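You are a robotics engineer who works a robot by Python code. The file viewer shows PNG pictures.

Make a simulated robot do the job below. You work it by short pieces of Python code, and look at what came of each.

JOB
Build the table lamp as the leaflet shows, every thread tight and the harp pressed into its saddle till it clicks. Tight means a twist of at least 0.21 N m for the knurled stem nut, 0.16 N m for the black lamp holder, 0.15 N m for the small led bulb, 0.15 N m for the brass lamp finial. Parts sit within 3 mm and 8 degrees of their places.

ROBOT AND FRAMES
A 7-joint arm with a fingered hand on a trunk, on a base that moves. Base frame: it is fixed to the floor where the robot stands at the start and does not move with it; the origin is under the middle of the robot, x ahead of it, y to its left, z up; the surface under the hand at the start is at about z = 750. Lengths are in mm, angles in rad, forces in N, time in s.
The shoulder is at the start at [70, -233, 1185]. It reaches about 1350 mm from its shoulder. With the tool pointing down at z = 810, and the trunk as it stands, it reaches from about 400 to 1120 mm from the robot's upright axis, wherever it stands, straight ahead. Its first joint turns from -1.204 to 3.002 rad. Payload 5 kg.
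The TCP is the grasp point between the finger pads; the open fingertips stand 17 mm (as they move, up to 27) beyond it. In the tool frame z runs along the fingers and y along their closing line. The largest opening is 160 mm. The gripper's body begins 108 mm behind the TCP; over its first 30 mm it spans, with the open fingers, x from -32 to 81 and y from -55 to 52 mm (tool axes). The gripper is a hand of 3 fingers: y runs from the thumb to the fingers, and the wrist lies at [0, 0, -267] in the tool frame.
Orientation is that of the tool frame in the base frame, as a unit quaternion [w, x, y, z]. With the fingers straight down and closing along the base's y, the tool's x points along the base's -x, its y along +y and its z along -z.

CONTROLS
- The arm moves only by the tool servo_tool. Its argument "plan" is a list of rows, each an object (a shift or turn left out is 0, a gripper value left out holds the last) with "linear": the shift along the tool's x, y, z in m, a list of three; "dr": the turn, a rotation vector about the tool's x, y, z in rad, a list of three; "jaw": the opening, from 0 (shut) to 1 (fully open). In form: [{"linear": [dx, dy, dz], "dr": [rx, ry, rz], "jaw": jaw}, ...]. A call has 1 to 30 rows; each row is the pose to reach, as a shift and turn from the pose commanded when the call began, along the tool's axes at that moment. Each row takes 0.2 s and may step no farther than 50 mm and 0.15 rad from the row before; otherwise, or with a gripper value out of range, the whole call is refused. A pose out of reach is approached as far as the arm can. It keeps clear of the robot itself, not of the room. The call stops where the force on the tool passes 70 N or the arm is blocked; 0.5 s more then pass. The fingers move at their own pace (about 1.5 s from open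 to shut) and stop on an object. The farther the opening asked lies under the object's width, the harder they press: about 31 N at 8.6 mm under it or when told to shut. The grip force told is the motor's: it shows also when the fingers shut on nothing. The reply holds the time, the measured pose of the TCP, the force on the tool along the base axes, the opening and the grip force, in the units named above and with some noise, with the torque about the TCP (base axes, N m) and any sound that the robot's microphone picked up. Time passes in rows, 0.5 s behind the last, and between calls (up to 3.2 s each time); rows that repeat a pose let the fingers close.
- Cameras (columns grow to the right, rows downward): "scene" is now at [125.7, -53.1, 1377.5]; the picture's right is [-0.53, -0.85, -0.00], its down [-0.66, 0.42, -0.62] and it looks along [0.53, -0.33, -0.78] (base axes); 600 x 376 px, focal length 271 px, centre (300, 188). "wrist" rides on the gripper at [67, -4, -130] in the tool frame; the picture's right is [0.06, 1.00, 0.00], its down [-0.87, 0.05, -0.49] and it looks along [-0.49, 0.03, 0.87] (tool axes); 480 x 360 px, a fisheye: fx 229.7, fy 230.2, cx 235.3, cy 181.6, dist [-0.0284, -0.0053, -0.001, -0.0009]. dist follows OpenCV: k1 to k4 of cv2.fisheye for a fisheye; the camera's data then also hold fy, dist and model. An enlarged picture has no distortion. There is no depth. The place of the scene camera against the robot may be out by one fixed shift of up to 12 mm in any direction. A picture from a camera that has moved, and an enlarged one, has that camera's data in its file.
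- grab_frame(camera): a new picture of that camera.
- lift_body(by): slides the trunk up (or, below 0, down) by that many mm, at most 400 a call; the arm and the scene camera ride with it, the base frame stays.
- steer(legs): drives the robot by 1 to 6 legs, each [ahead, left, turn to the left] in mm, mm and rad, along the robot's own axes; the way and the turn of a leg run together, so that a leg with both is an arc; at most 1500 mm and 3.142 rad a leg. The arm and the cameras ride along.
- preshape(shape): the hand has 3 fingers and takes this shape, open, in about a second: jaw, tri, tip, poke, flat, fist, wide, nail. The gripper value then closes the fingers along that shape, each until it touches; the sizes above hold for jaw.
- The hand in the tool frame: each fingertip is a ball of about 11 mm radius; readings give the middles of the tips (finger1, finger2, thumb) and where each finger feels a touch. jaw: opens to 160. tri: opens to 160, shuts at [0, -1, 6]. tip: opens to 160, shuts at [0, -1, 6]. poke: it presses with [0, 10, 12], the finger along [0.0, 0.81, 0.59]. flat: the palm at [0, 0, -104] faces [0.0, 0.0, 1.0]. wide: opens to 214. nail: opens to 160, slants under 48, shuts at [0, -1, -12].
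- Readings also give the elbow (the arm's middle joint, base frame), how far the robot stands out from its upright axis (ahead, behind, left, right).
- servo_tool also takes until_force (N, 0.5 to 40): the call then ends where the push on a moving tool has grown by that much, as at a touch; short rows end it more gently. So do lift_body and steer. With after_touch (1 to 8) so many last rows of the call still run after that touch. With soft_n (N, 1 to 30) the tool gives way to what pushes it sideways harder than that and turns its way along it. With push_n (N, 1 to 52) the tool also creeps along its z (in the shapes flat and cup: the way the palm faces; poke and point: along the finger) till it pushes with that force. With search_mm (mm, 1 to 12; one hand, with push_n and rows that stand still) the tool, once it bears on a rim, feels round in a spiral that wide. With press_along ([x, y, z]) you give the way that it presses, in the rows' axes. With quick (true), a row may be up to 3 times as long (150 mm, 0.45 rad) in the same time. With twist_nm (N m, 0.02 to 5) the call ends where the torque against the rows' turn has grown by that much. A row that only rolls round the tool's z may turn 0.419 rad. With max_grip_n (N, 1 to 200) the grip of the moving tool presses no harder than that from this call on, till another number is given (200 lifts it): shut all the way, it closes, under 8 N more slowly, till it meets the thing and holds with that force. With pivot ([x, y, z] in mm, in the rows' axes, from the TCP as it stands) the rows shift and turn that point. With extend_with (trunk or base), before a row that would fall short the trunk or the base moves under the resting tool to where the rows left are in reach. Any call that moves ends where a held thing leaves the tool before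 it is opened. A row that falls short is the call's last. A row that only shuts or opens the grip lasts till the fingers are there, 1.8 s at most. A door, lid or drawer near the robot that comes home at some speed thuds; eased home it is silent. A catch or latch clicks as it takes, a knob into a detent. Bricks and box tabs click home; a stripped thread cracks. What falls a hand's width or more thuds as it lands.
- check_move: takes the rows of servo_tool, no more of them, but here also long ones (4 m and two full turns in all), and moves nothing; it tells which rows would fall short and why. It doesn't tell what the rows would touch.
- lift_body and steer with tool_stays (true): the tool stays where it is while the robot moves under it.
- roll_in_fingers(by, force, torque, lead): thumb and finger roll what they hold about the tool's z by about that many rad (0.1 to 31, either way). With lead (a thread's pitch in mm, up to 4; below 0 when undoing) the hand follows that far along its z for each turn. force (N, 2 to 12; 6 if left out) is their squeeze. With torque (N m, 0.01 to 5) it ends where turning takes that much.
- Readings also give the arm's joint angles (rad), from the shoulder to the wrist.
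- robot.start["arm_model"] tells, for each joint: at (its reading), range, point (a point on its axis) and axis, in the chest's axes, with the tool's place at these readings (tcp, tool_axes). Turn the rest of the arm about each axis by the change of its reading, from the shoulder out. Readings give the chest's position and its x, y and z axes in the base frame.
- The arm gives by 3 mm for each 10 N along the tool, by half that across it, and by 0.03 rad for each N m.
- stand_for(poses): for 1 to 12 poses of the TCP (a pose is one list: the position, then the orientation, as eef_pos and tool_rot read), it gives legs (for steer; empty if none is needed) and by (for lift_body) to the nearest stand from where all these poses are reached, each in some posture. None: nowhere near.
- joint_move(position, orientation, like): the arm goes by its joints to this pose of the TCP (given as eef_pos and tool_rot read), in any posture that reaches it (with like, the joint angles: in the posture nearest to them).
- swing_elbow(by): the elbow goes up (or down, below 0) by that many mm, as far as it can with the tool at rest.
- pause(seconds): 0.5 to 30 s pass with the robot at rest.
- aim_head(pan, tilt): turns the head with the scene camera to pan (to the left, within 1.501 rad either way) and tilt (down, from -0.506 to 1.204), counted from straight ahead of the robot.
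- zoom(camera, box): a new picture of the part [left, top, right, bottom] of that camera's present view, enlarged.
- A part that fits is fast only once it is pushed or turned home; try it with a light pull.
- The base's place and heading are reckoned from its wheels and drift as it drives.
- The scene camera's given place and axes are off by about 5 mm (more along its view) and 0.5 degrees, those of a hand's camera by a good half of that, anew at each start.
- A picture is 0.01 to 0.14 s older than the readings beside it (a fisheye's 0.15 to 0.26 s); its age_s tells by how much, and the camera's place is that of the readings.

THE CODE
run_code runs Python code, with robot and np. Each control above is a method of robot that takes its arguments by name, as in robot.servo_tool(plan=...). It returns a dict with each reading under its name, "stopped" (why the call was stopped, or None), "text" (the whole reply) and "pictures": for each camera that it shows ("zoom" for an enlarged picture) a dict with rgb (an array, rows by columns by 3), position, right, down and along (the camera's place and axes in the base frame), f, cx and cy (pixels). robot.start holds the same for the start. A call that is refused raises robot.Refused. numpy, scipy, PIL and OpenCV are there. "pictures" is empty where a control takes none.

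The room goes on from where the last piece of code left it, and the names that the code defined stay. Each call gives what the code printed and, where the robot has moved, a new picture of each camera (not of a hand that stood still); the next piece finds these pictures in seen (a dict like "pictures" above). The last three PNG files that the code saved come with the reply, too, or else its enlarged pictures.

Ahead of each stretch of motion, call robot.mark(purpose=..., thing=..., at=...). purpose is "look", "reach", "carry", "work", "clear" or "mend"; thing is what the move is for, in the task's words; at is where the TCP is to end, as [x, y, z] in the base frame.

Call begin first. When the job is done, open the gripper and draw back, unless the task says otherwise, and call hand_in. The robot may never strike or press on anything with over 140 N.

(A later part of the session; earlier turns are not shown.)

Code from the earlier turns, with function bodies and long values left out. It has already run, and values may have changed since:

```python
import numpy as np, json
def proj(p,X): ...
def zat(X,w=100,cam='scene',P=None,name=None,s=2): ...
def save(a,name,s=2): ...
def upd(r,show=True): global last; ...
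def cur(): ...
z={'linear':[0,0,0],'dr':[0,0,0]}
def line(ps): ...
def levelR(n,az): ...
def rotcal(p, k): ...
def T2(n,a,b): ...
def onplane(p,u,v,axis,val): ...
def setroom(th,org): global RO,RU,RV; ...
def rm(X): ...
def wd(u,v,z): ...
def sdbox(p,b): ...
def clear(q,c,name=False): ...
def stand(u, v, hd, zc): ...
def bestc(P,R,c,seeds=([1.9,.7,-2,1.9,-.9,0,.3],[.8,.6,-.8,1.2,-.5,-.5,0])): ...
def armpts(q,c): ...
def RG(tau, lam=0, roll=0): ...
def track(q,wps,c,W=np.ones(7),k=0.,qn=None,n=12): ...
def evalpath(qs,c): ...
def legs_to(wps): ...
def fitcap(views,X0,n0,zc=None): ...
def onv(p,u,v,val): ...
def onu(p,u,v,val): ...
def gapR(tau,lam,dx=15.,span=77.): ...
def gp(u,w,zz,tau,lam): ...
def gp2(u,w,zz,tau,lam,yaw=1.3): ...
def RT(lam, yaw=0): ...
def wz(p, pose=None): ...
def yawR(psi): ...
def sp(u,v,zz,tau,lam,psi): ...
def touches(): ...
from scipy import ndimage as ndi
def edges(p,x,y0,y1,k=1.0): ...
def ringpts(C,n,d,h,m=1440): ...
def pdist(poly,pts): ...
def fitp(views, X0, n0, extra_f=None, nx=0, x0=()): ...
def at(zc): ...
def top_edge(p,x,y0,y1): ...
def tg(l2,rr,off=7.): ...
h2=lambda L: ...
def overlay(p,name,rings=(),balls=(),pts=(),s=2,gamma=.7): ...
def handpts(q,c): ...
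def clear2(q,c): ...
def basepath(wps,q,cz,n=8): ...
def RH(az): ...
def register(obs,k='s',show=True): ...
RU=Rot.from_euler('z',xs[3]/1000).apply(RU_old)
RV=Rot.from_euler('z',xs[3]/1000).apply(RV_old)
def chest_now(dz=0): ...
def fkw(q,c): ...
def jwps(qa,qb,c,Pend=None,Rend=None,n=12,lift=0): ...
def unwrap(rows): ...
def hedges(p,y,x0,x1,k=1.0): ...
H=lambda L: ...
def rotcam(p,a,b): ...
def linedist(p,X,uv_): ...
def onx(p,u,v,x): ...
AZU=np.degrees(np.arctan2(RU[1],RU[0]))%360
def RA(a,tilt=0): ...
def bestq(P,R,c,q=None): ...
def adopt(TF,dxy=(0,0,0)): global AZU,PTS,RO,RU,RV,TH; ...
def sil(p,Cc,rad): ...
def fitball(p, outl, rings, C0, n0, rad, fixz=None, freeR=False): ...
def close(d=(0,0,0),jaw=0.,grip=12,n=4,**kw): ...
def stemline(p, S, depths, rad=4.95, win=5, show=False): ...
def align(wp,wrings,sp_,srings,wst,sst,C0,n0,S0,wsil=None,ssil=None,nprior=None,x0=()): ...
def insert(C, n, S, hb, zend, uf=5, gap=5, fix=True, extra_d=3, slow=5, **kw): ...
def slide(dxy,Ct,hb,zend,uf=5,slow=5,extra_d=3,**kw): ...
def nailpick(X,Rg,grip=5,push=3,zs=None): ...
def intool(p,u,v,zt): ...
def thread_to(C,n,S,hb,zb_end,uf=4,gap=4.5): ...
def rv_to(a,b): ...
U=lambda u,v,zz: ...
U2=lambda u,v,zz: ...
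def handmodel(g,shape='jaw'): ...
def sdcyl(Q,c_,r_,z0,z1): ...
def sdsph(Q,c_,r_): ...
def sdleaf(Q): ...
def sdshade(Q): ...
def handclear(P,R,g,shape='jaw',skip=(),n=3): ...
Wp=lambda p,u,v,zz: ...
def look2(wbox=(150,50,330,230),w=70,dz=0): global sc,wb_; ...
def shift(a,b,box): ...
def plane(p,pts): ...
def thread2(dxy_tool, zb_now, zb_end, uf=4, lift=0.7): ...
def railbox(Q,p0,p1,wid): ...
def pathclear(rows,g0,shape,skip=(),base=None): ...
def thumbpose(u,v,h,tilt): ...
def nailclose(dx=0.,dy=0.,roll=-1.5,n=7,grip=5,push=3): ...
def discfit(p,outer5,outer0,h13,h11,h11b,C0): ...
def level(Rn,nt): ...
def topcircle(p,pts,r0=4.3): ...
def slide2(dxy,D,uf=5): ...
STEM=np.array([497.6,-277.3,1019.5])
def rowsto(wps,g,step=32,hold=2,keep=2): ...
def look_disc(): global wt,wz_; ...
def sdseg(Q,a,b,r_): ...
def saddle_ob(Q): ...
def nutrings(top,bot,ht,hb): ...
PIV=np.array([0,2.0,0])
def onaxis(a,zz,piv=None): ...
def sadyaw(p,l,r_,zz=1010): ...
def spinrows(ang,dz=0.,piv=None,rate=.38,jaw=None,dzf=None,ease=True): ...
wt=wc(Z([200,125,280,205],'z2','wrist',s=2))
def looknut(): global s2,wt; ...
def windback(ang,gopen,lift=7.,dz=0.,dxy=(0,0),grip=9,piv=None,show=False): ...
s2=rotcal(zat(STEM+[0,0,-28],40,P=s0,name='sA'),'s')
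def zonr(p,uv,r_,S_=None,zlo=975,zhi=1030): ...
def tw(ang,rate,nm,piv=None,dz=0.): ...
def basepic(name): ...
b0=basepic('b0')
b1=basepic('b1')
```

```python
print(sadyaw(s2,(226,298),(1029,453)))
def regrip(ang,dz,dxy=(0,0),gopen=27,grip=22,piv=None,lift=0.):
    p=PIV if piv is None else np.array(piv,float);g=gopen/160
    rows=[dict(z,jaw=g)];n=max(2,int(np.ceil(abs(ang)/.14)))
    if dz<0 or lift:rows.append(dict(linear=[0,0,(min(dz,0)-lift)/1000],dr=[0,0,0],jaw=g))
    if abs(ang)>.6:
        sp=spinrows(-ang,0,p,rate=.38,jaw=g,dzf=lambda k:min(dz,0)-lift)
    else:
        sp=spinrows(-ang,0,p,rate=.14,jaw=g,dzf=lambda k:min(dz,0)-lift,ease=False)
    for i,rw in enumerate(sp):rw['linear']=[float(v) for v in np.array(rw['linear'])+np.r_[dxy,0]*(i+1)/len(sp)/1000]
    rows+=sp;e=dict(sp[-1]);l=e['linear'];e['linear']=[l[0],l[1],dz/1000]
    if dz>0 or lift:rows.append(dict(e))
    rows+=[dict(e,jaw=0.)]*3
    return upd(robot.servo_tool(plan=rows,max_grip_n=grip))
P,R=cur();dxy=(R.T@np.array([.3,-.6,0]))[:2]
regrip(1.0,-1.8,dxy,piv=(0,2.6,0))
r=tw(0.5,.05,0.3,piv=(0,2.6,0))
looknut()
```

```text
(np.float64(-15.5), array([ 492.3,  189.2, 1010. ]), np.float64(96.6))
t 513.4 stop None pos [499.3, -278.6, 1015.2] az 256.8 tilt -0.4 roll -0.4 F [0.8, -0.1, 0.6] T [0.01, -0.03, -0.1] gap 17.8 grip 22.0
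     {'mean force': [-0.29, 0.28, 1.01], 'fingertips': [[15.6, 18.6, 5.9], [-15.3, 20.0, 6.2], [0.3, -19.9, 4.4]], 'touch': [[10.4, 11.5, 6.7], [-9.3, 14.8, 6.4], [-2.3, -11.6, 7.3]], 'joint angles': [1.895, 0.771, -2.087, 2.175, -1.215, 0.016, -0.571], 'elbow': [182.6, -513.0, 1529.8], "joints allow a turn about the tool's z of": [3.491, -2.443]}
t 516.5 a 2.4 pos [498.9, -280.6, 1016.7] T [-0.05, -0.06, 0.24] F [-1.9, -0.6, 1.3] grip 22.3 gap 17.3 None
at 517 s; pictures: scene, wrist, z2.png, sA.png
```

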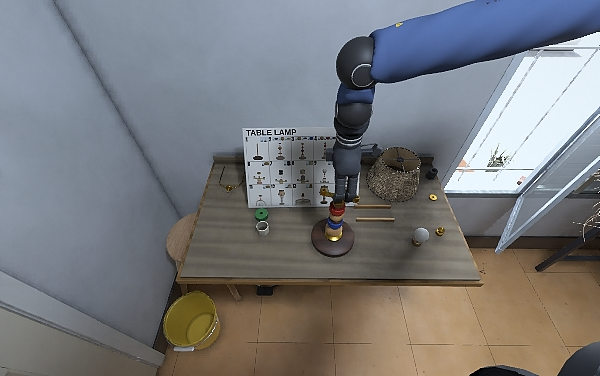

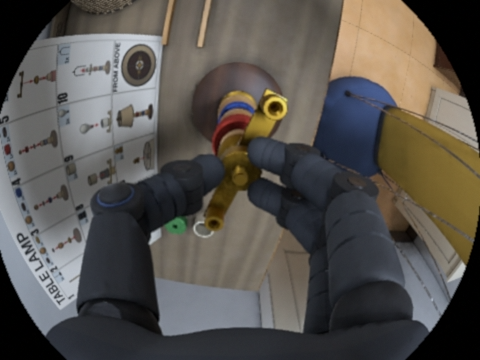

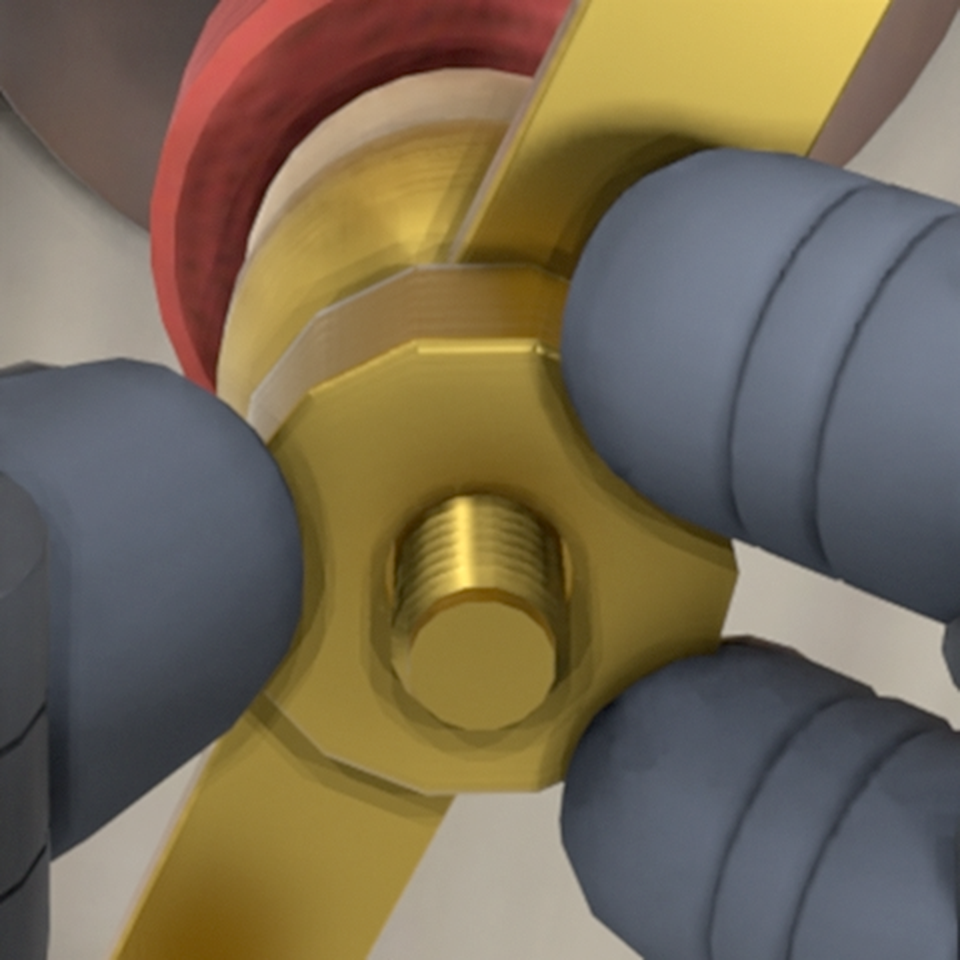

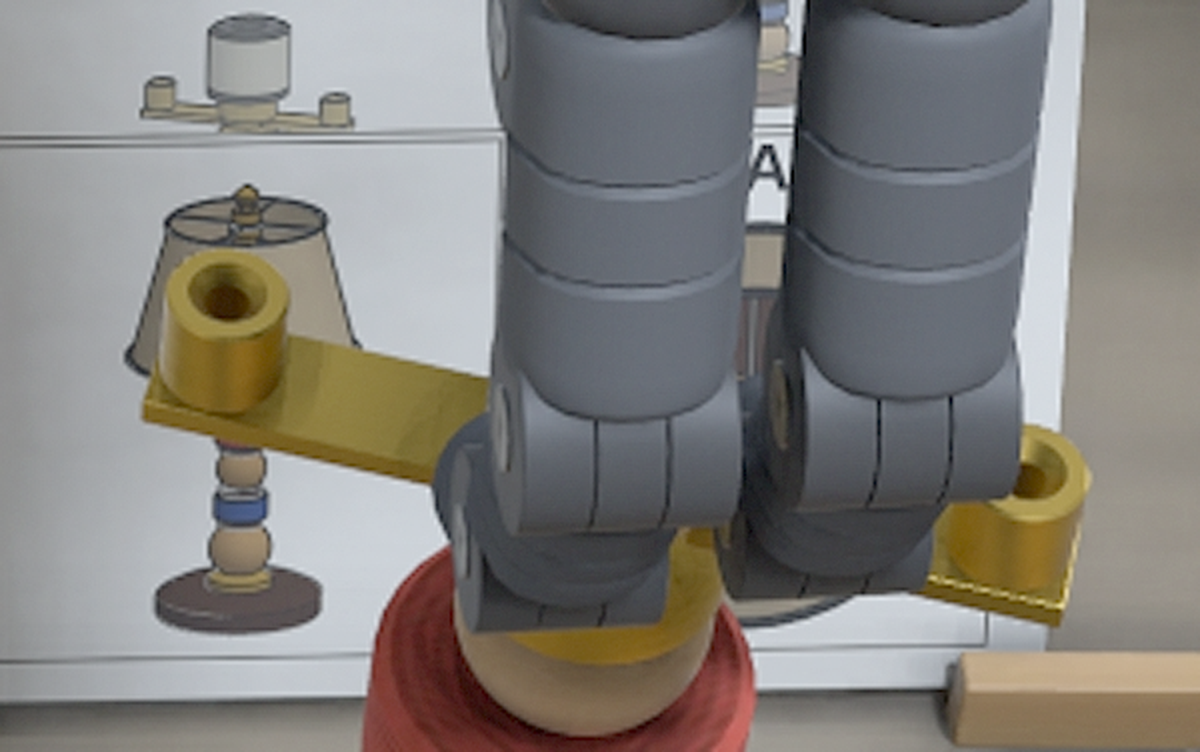

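```python
w_prev=wt
r=tw(0.16,.032,0.12,piv=(0,2.8,0),dz=0.8)
b1=basepic('b1');save(np.clip((np.hstack([b0,b1])/255.)**.8*480,0,255),'b',1.5)
looknut()
```

```text
t 517.8 a -6.7 pos [498.5, -280.6, 1016.4] T [-0.08, -0.04, 0.3] F [-3.4, -1.1, 6.8] grip 22.0 gap 17.3 None
at 518 s; pictures: scene, wrist, b.png, z2.png, sA.png
```

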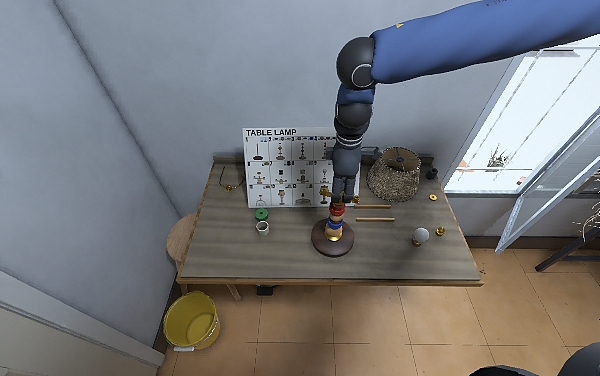

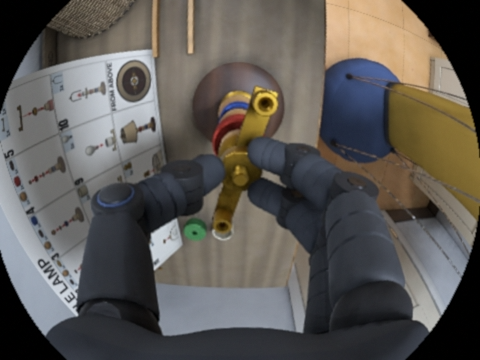

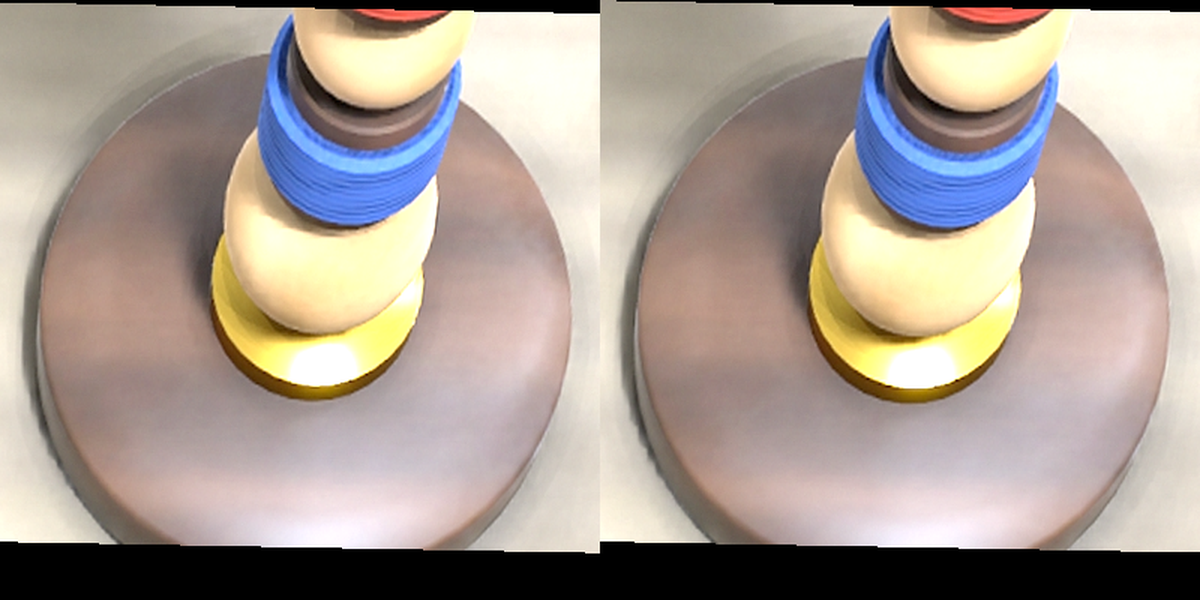

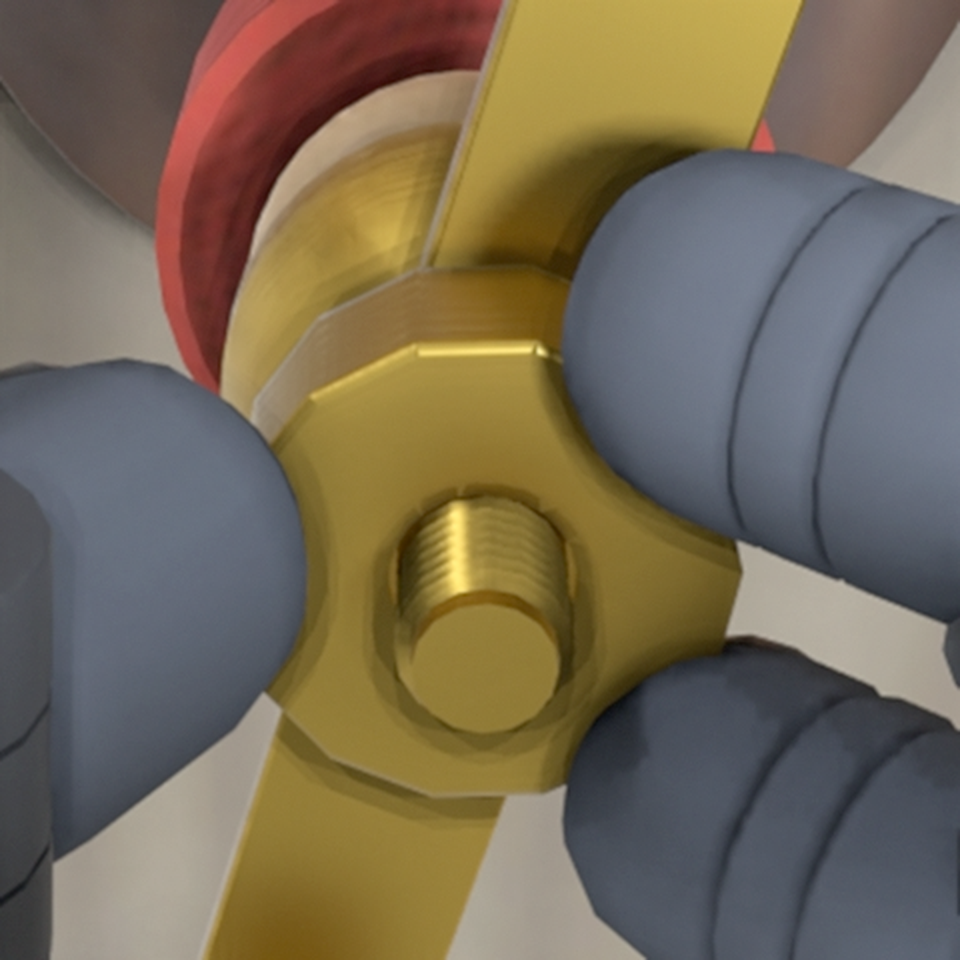

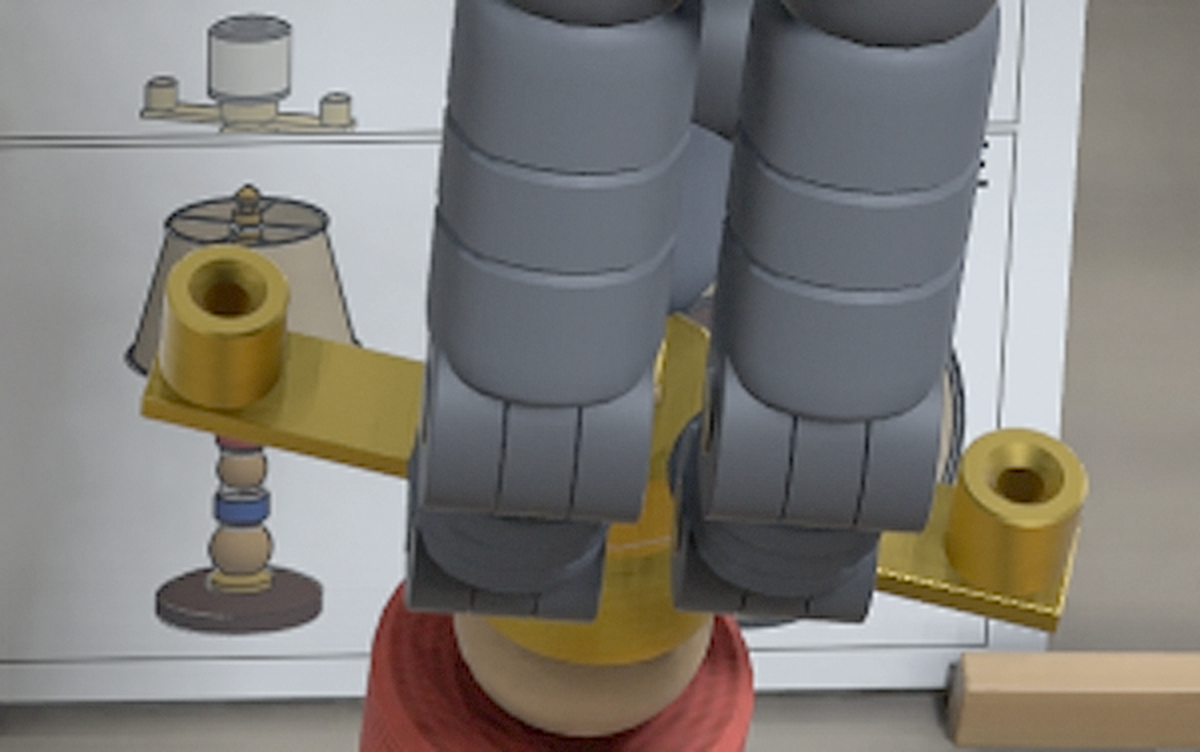

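```python
print(sadyaw(s2,(225,286),(1019,476)))
P,R=cur();st=R.T@(Wp(wt,485,667,1019.5)-P);print('stem in tool',st)
robot.mark(purpose='mend',thing='saddle',at=[497.5,-279.5,1012.5])
regrip(-0.09,3.2,(np.clip(st[0],-1,1)*.7,st[1]-2.6),piv=(0,2.6,0),gopen=26)
r=tw(-0.52,.06,0.45,piv=(0,2.6,0))
looknut()
```

```text
(np.float64(-18.9), array([ 491.4,  188.5, 1010. ]), np.float64(96.4))
stem in tool [-1.4   3.26 -3.15]
t 522.1 stop None pos [498.3, -279.2, 1010.6] az 214.0 tilt -0.2 roll -0.5 F [2.4, -1.6, 0.2] T [-0.02, -0.01, 0.08] gap 20.2 grip 22.0
     {'mean force': [0.37, -0.61, 0.33], 'fingertips': [[14.8, 19.8, 4.3], [-14.8, 18.7, 6.4], [0.7, -18.5, 4.0]], 'touch': [[9.1, 15.4, 5.1], [-11.0, 13.0, 6.5], [1.7, -11.4, 4.1]], 'joint angles': [1.854, 0.785, -2.04, 2.171, -1.248, 0.002, 0.169], 'elbow': [178.2, -515.8, 1513.0], "joints allow a turn about the tool's z of": [2.793, -3.142]}
t 524.3 a 17.0 pos [498.1, -277.3, 1010.5] T [0.05, 0.16, -0.25] F [-0.5, 2.7, 0.4] grip 21.6 gap 20.6 None
at 524 s; pictures: scene, wrist, z2.png, sA.png
```

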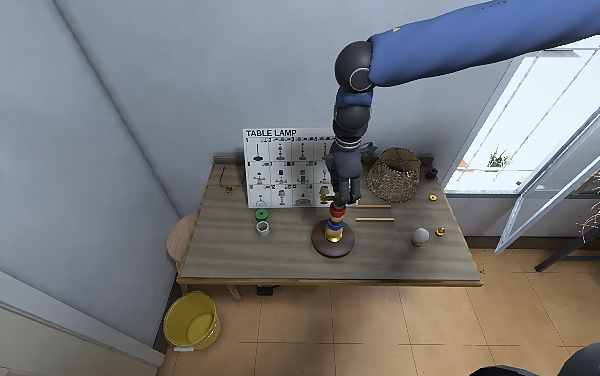

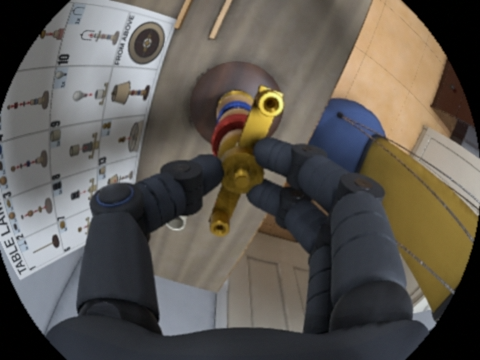

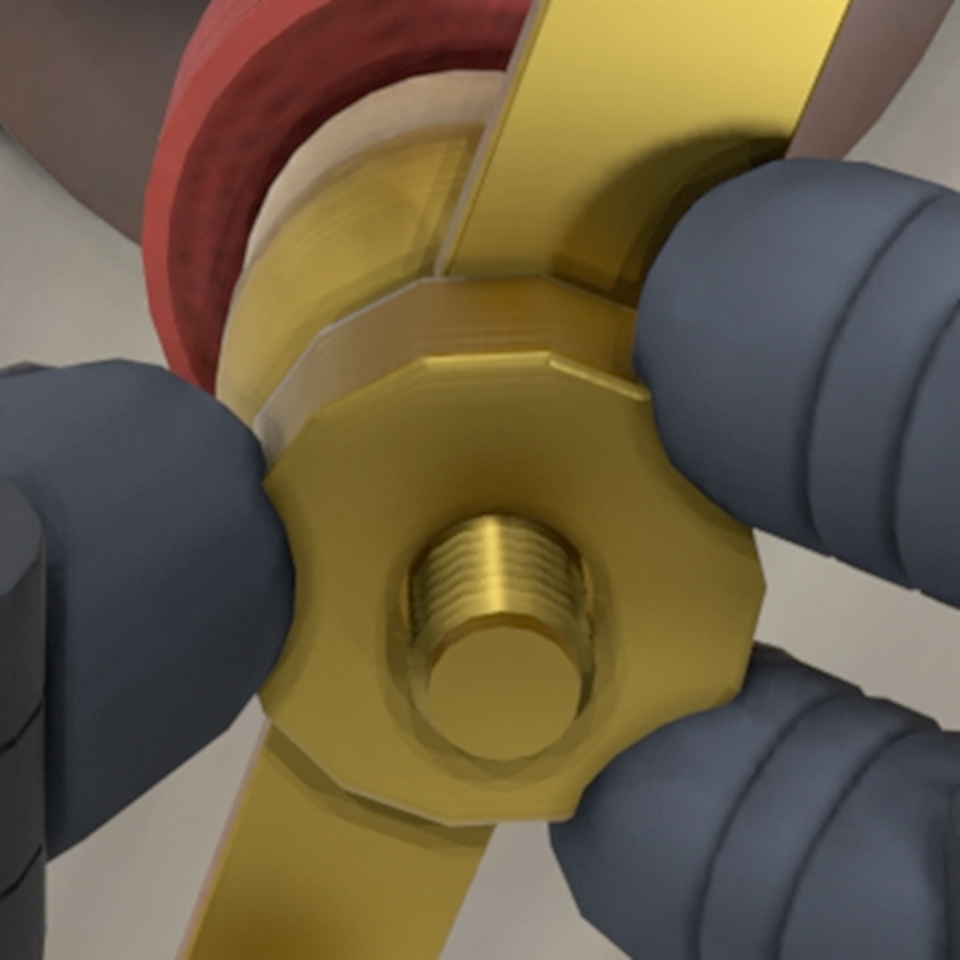

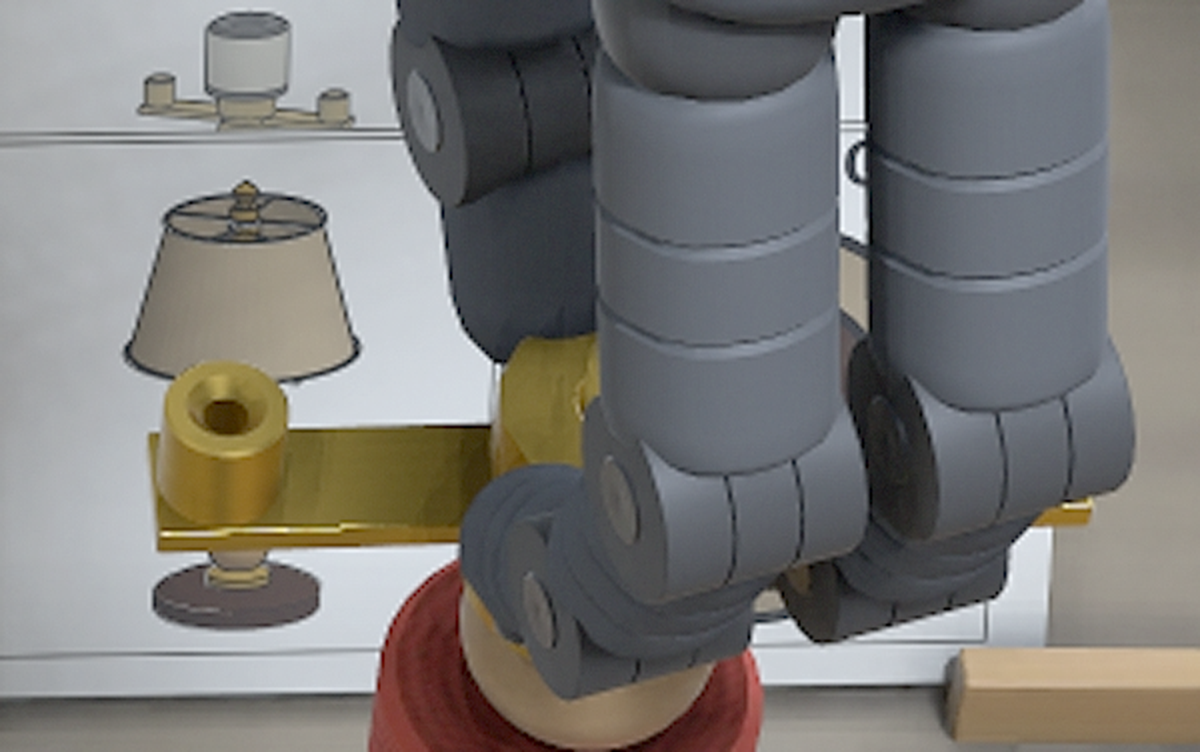

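```python
b1=basepic('b1');save(np.clip((np.hstack([b0,b1])/255.)**.8*480,0,255),'b',1.5)
P,R=cur();print('stem',Wp(wt,503,694,1019.5),R.T@(Wp(wt,503,694,1019.5)-P))
for a_,b_,zz in(((548,0),(447,276),997),((272,725),(190,955),997)):
    d=rm(Wp(wt,*a_,zz))-rm(Wp(wt,*b_,zz));print(np.degrees(np.arctan2(d[1],d[0])))
```

```text
stem [ 494.5  -275.74 1019.5 ] [ 0.29  3.94 -8.99]
1.6763284590137353
1.9961988923596397
at 524 s; pictures: b.png
```

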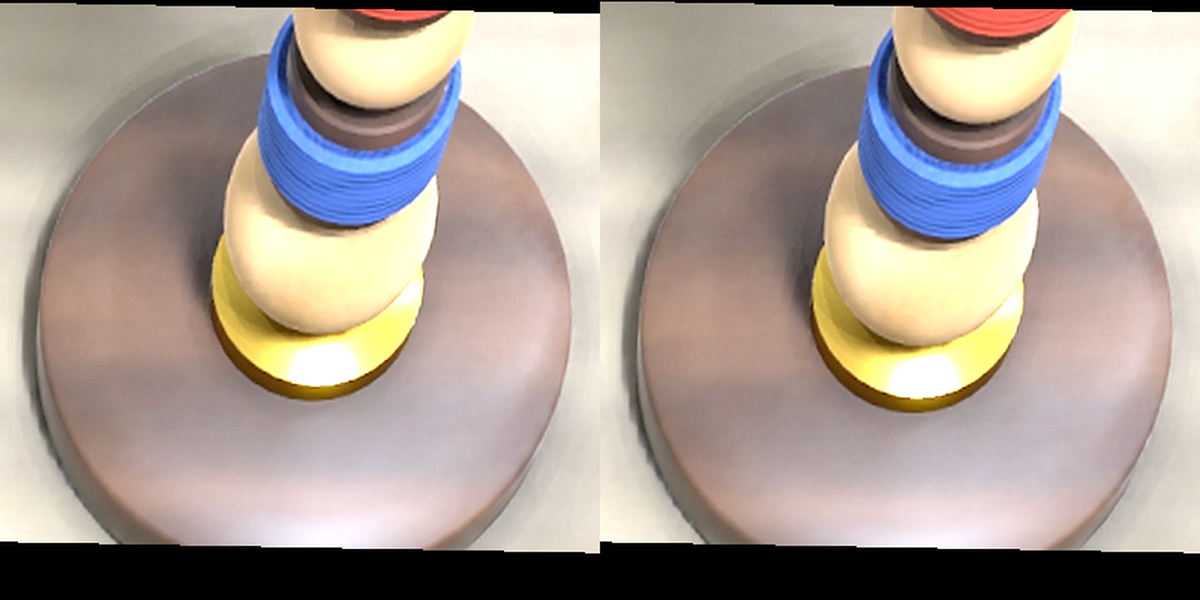

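```python
r=tw(-0.09,.045,0.3,piv=(0,3.6,0),dz=1.0)
robot.mark(purpose='work',thing='knurled stem nut',at=[496.5,-277.,1014.5])
regrip(0.30,-4.4,(0.0,1.0),piv=(0,2.6,0),gopen=28)
looknut()
```

```text
t 525.1 a 22.2 pos [498.3, -277.0, 1010.4] T [0.04, 0.14, -0.22] F [0.5, 4.5, 1.3] grip 22.2 gap 20.6 None
t 529.2 stop None pos [498.3, -276.7, 1014.6] az 265.9 tilt -0.4 roll 0.2 F [-0.6, 1.2, 0.6] T [0.0, 0.02, -0.05] gap 18.9 grip 22.1
     {'mean force': [-0.94, 0.27, 0.26], 'fingertips': [[15.0, 20.3, 5.3], [-16.0, 22.1, 5.8], [0.7, -18.5, 4.0]], 'touch': [[11.0, 13.6, 6.4], [-10.3, 15.7, 6.6], [-1.9, -9.7, 6.0]], 'joint angles': [1.869, 0.775, -2.058, 2.171, -1.237, 0.014, -0.73], 'elbow': [184.7, -513.7, 1522.7], "joints allow a turn about the tool's z of": [3.665, -2.269]}
at 529 s; pictures: scene, wrist, z2.png, sA.png
```

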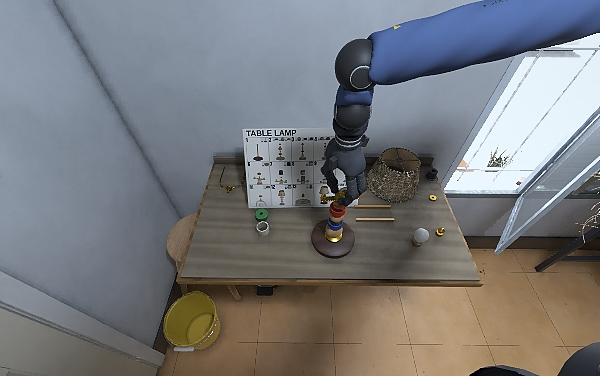

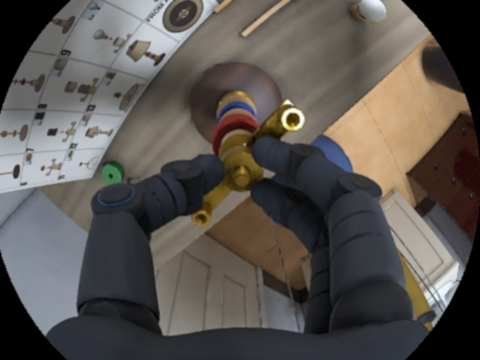

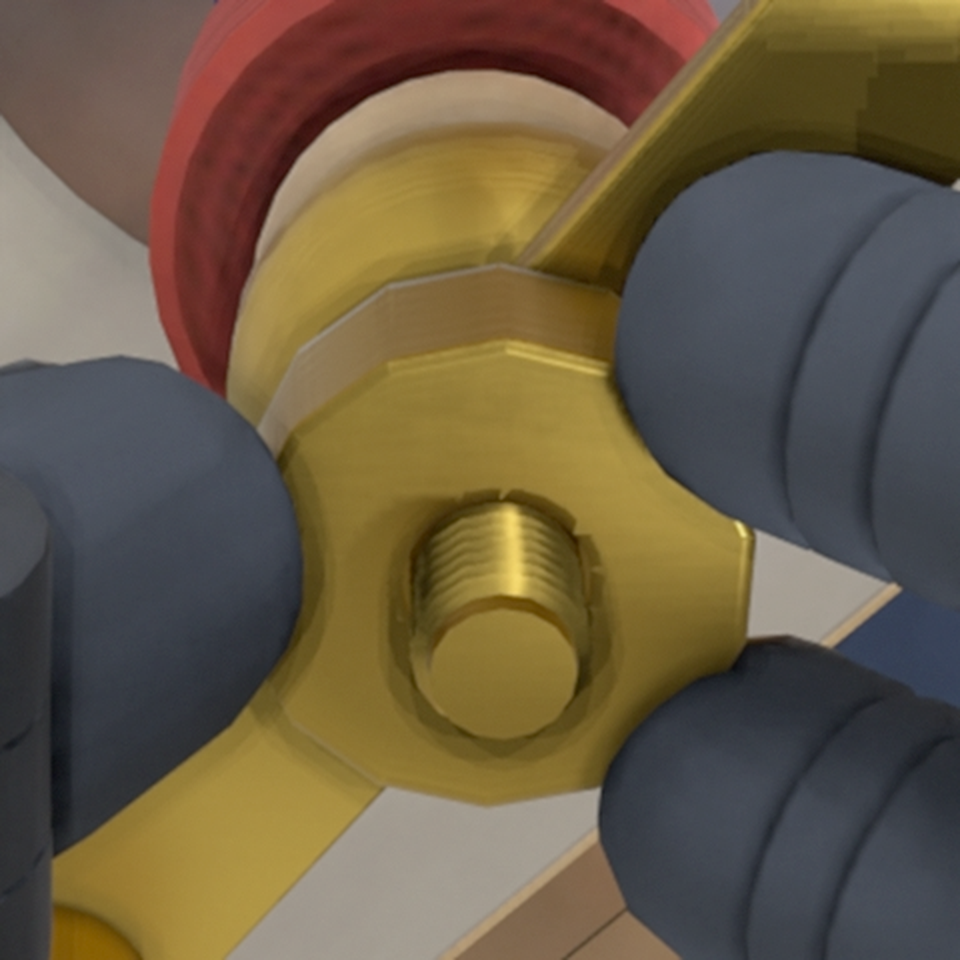

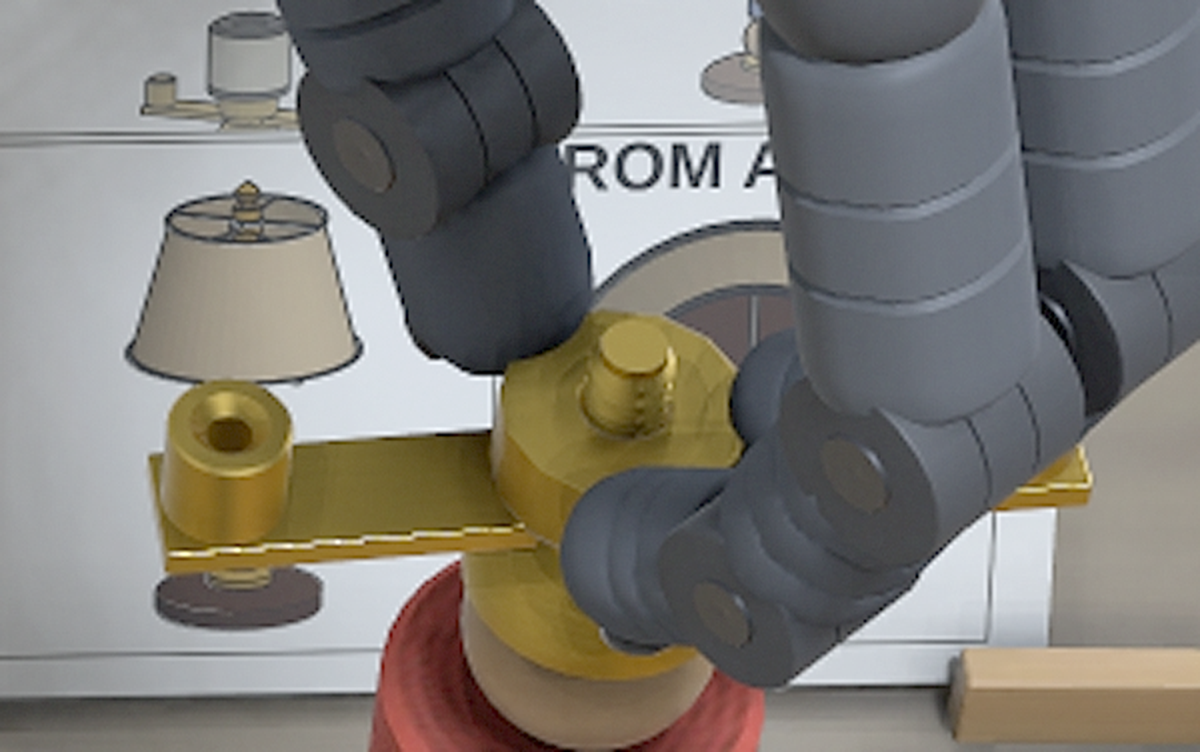

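```python
rows=spinrows(0.70,0,(0,4.2,0),rate=.05,ease=False,dzf=lambda k:1.8*np.clip((k-.4)/.5,0,1))
r=upd(robot.servo_tool(plan=rows,twist_nm=0.42))
b1=basepic('b1');save(np.clip((np.hstack([b0,b1])/255.)**.8*480,0,255),'b',1.5)
looknut()
```

```text
t 532.3 stop None pos [496.7, -279.6, 1014.8] az 226.3 tilt -0.4 roll -0.6 F [-2.4, 1.1, 5.1] T [0.02, -0.05, 0.19] gap 18.4 grip 22.4
     {'fingertips': [[15.0, 19.3, 6.4], [-16.0, 22.1, 5.8], [0.2, -17.1, 4.4]], 'touch': [[10.1, 12.1, 6.7], [-9.5, 16.5, 6.0], [-0.3, -9.4, 5.9]], 'joint angles': [1.843, 0.791, -2.028, 2.169, -1.258, -0.002, -0.051], 'elbow': [175.9, -516.5, 1512.1], "joints allow a turn about the tool's z of": [2.967, -2.967]}
at 532 s; pictures: scene, wrist, b.png, z2.png, sA.png
```

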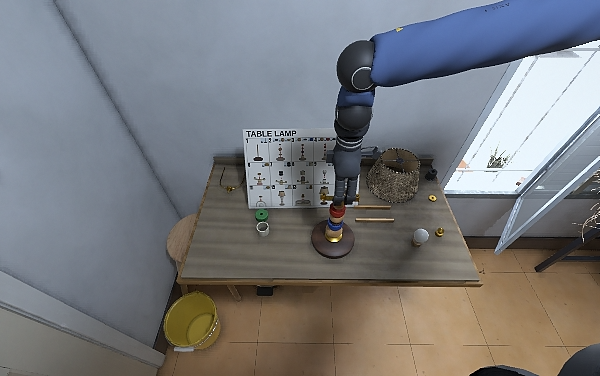

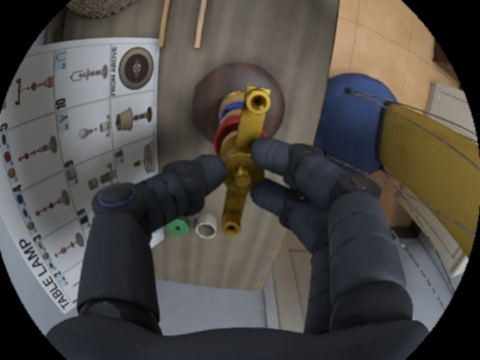

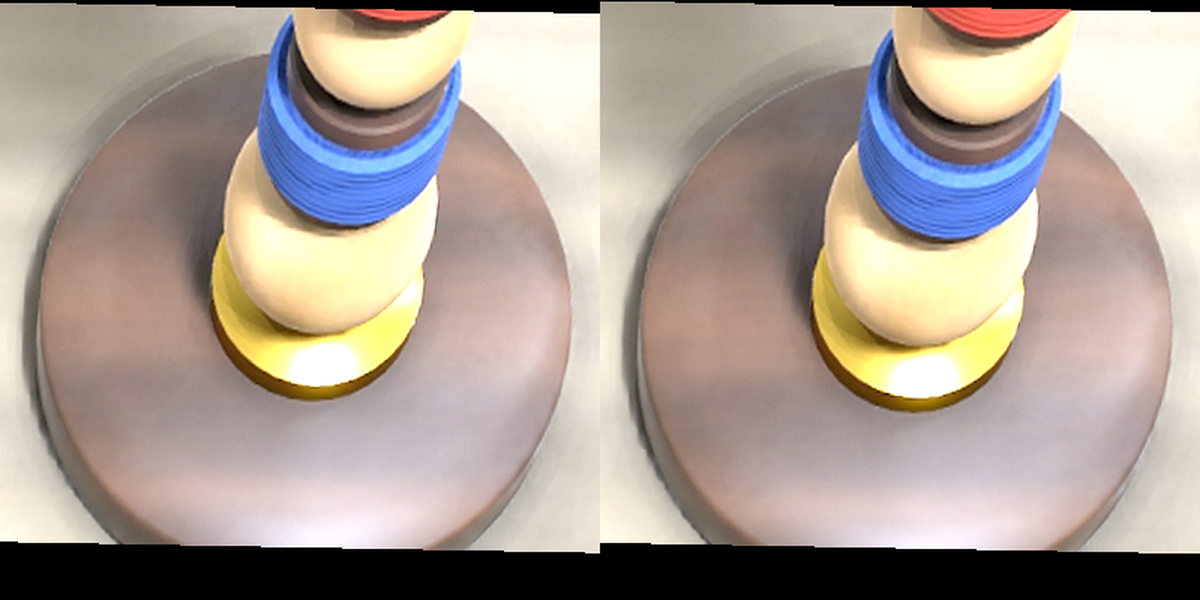

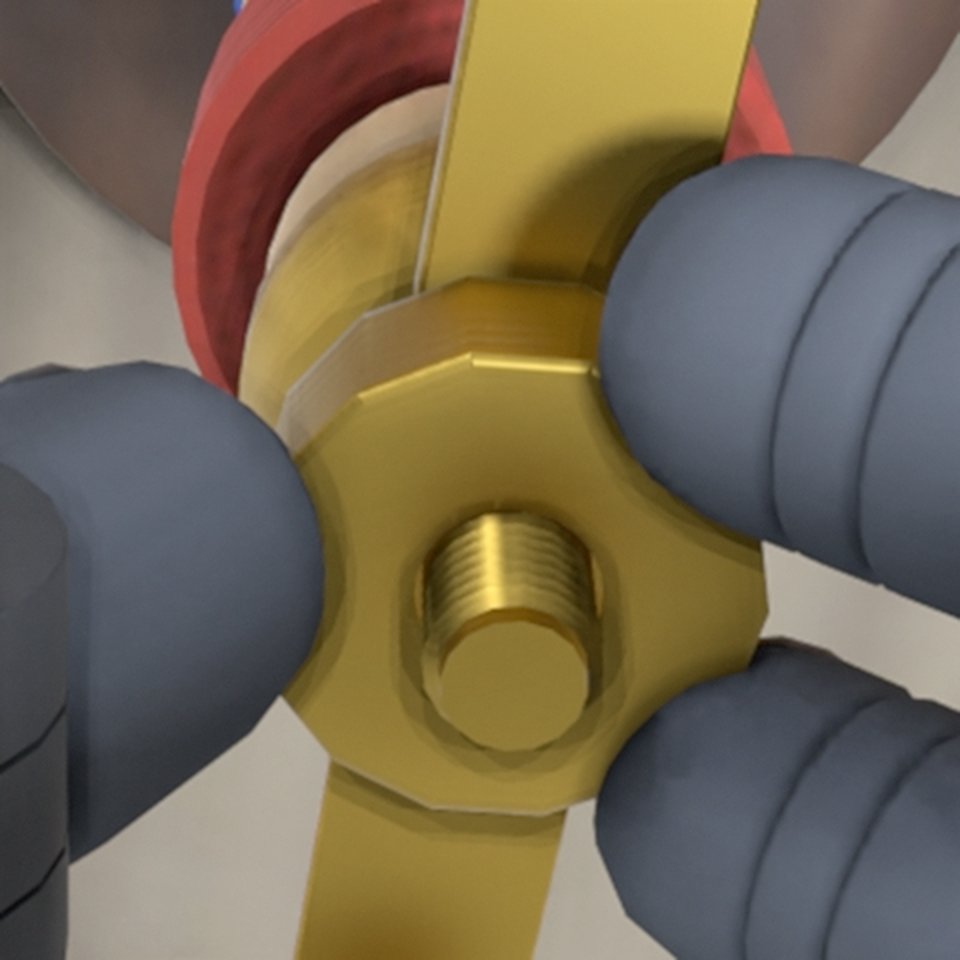

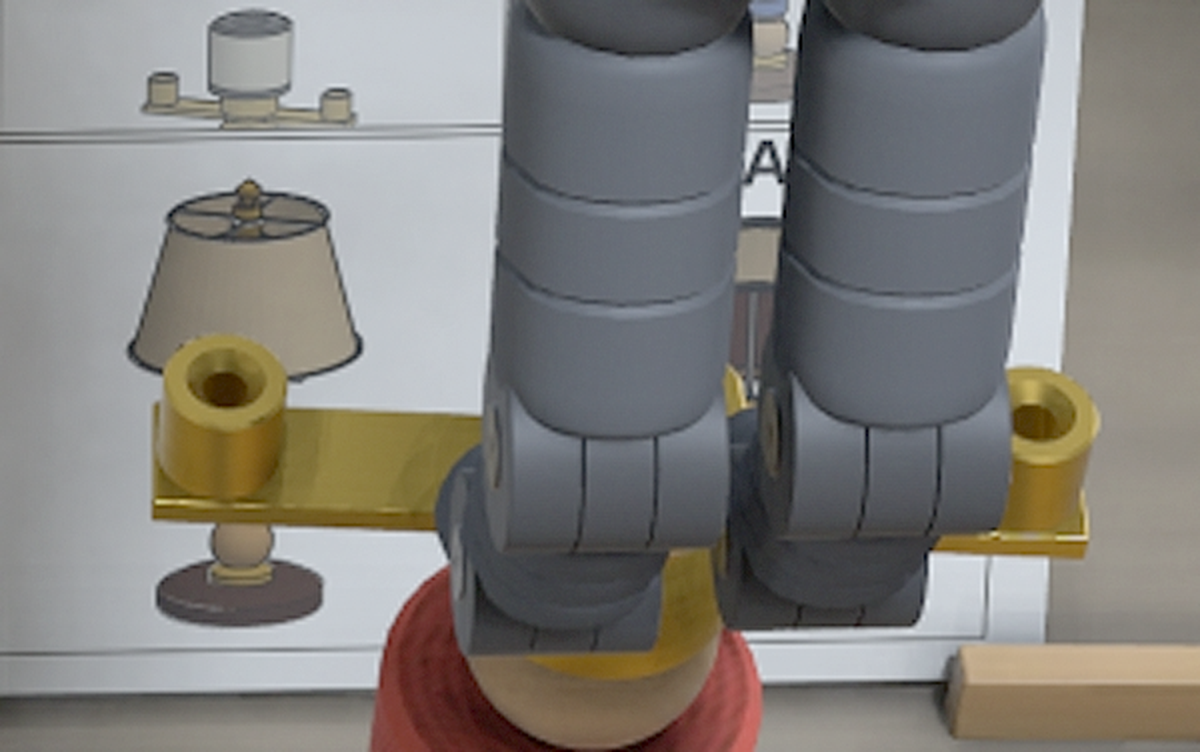

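```python
print(sadyaw(s2,(226,381),(1038,414)))
r=tw(0.2,.035,0.2,piv=(0,4.6,0),dz=0.3)
b1=basepic('b1');save(np.clip((np.hstack([b0,b1])/255.)**.8*480,0,255),'b',1.5)
looknut()
```

```text
(np.float64(-4.1), array([ 492.9,  185.8, 1010. ]), np.float64(96.6))
t 533.7 a -11.2 pos [496.0, -280.3, 1015.6] T [-0.03, 0.01, 0.24] F [-3.5, 0.1, 6.2] grip 21.8 gap 18.3 None
at 534 s; pictures: scene, wrist, b.png, z2.png, sA.png
```

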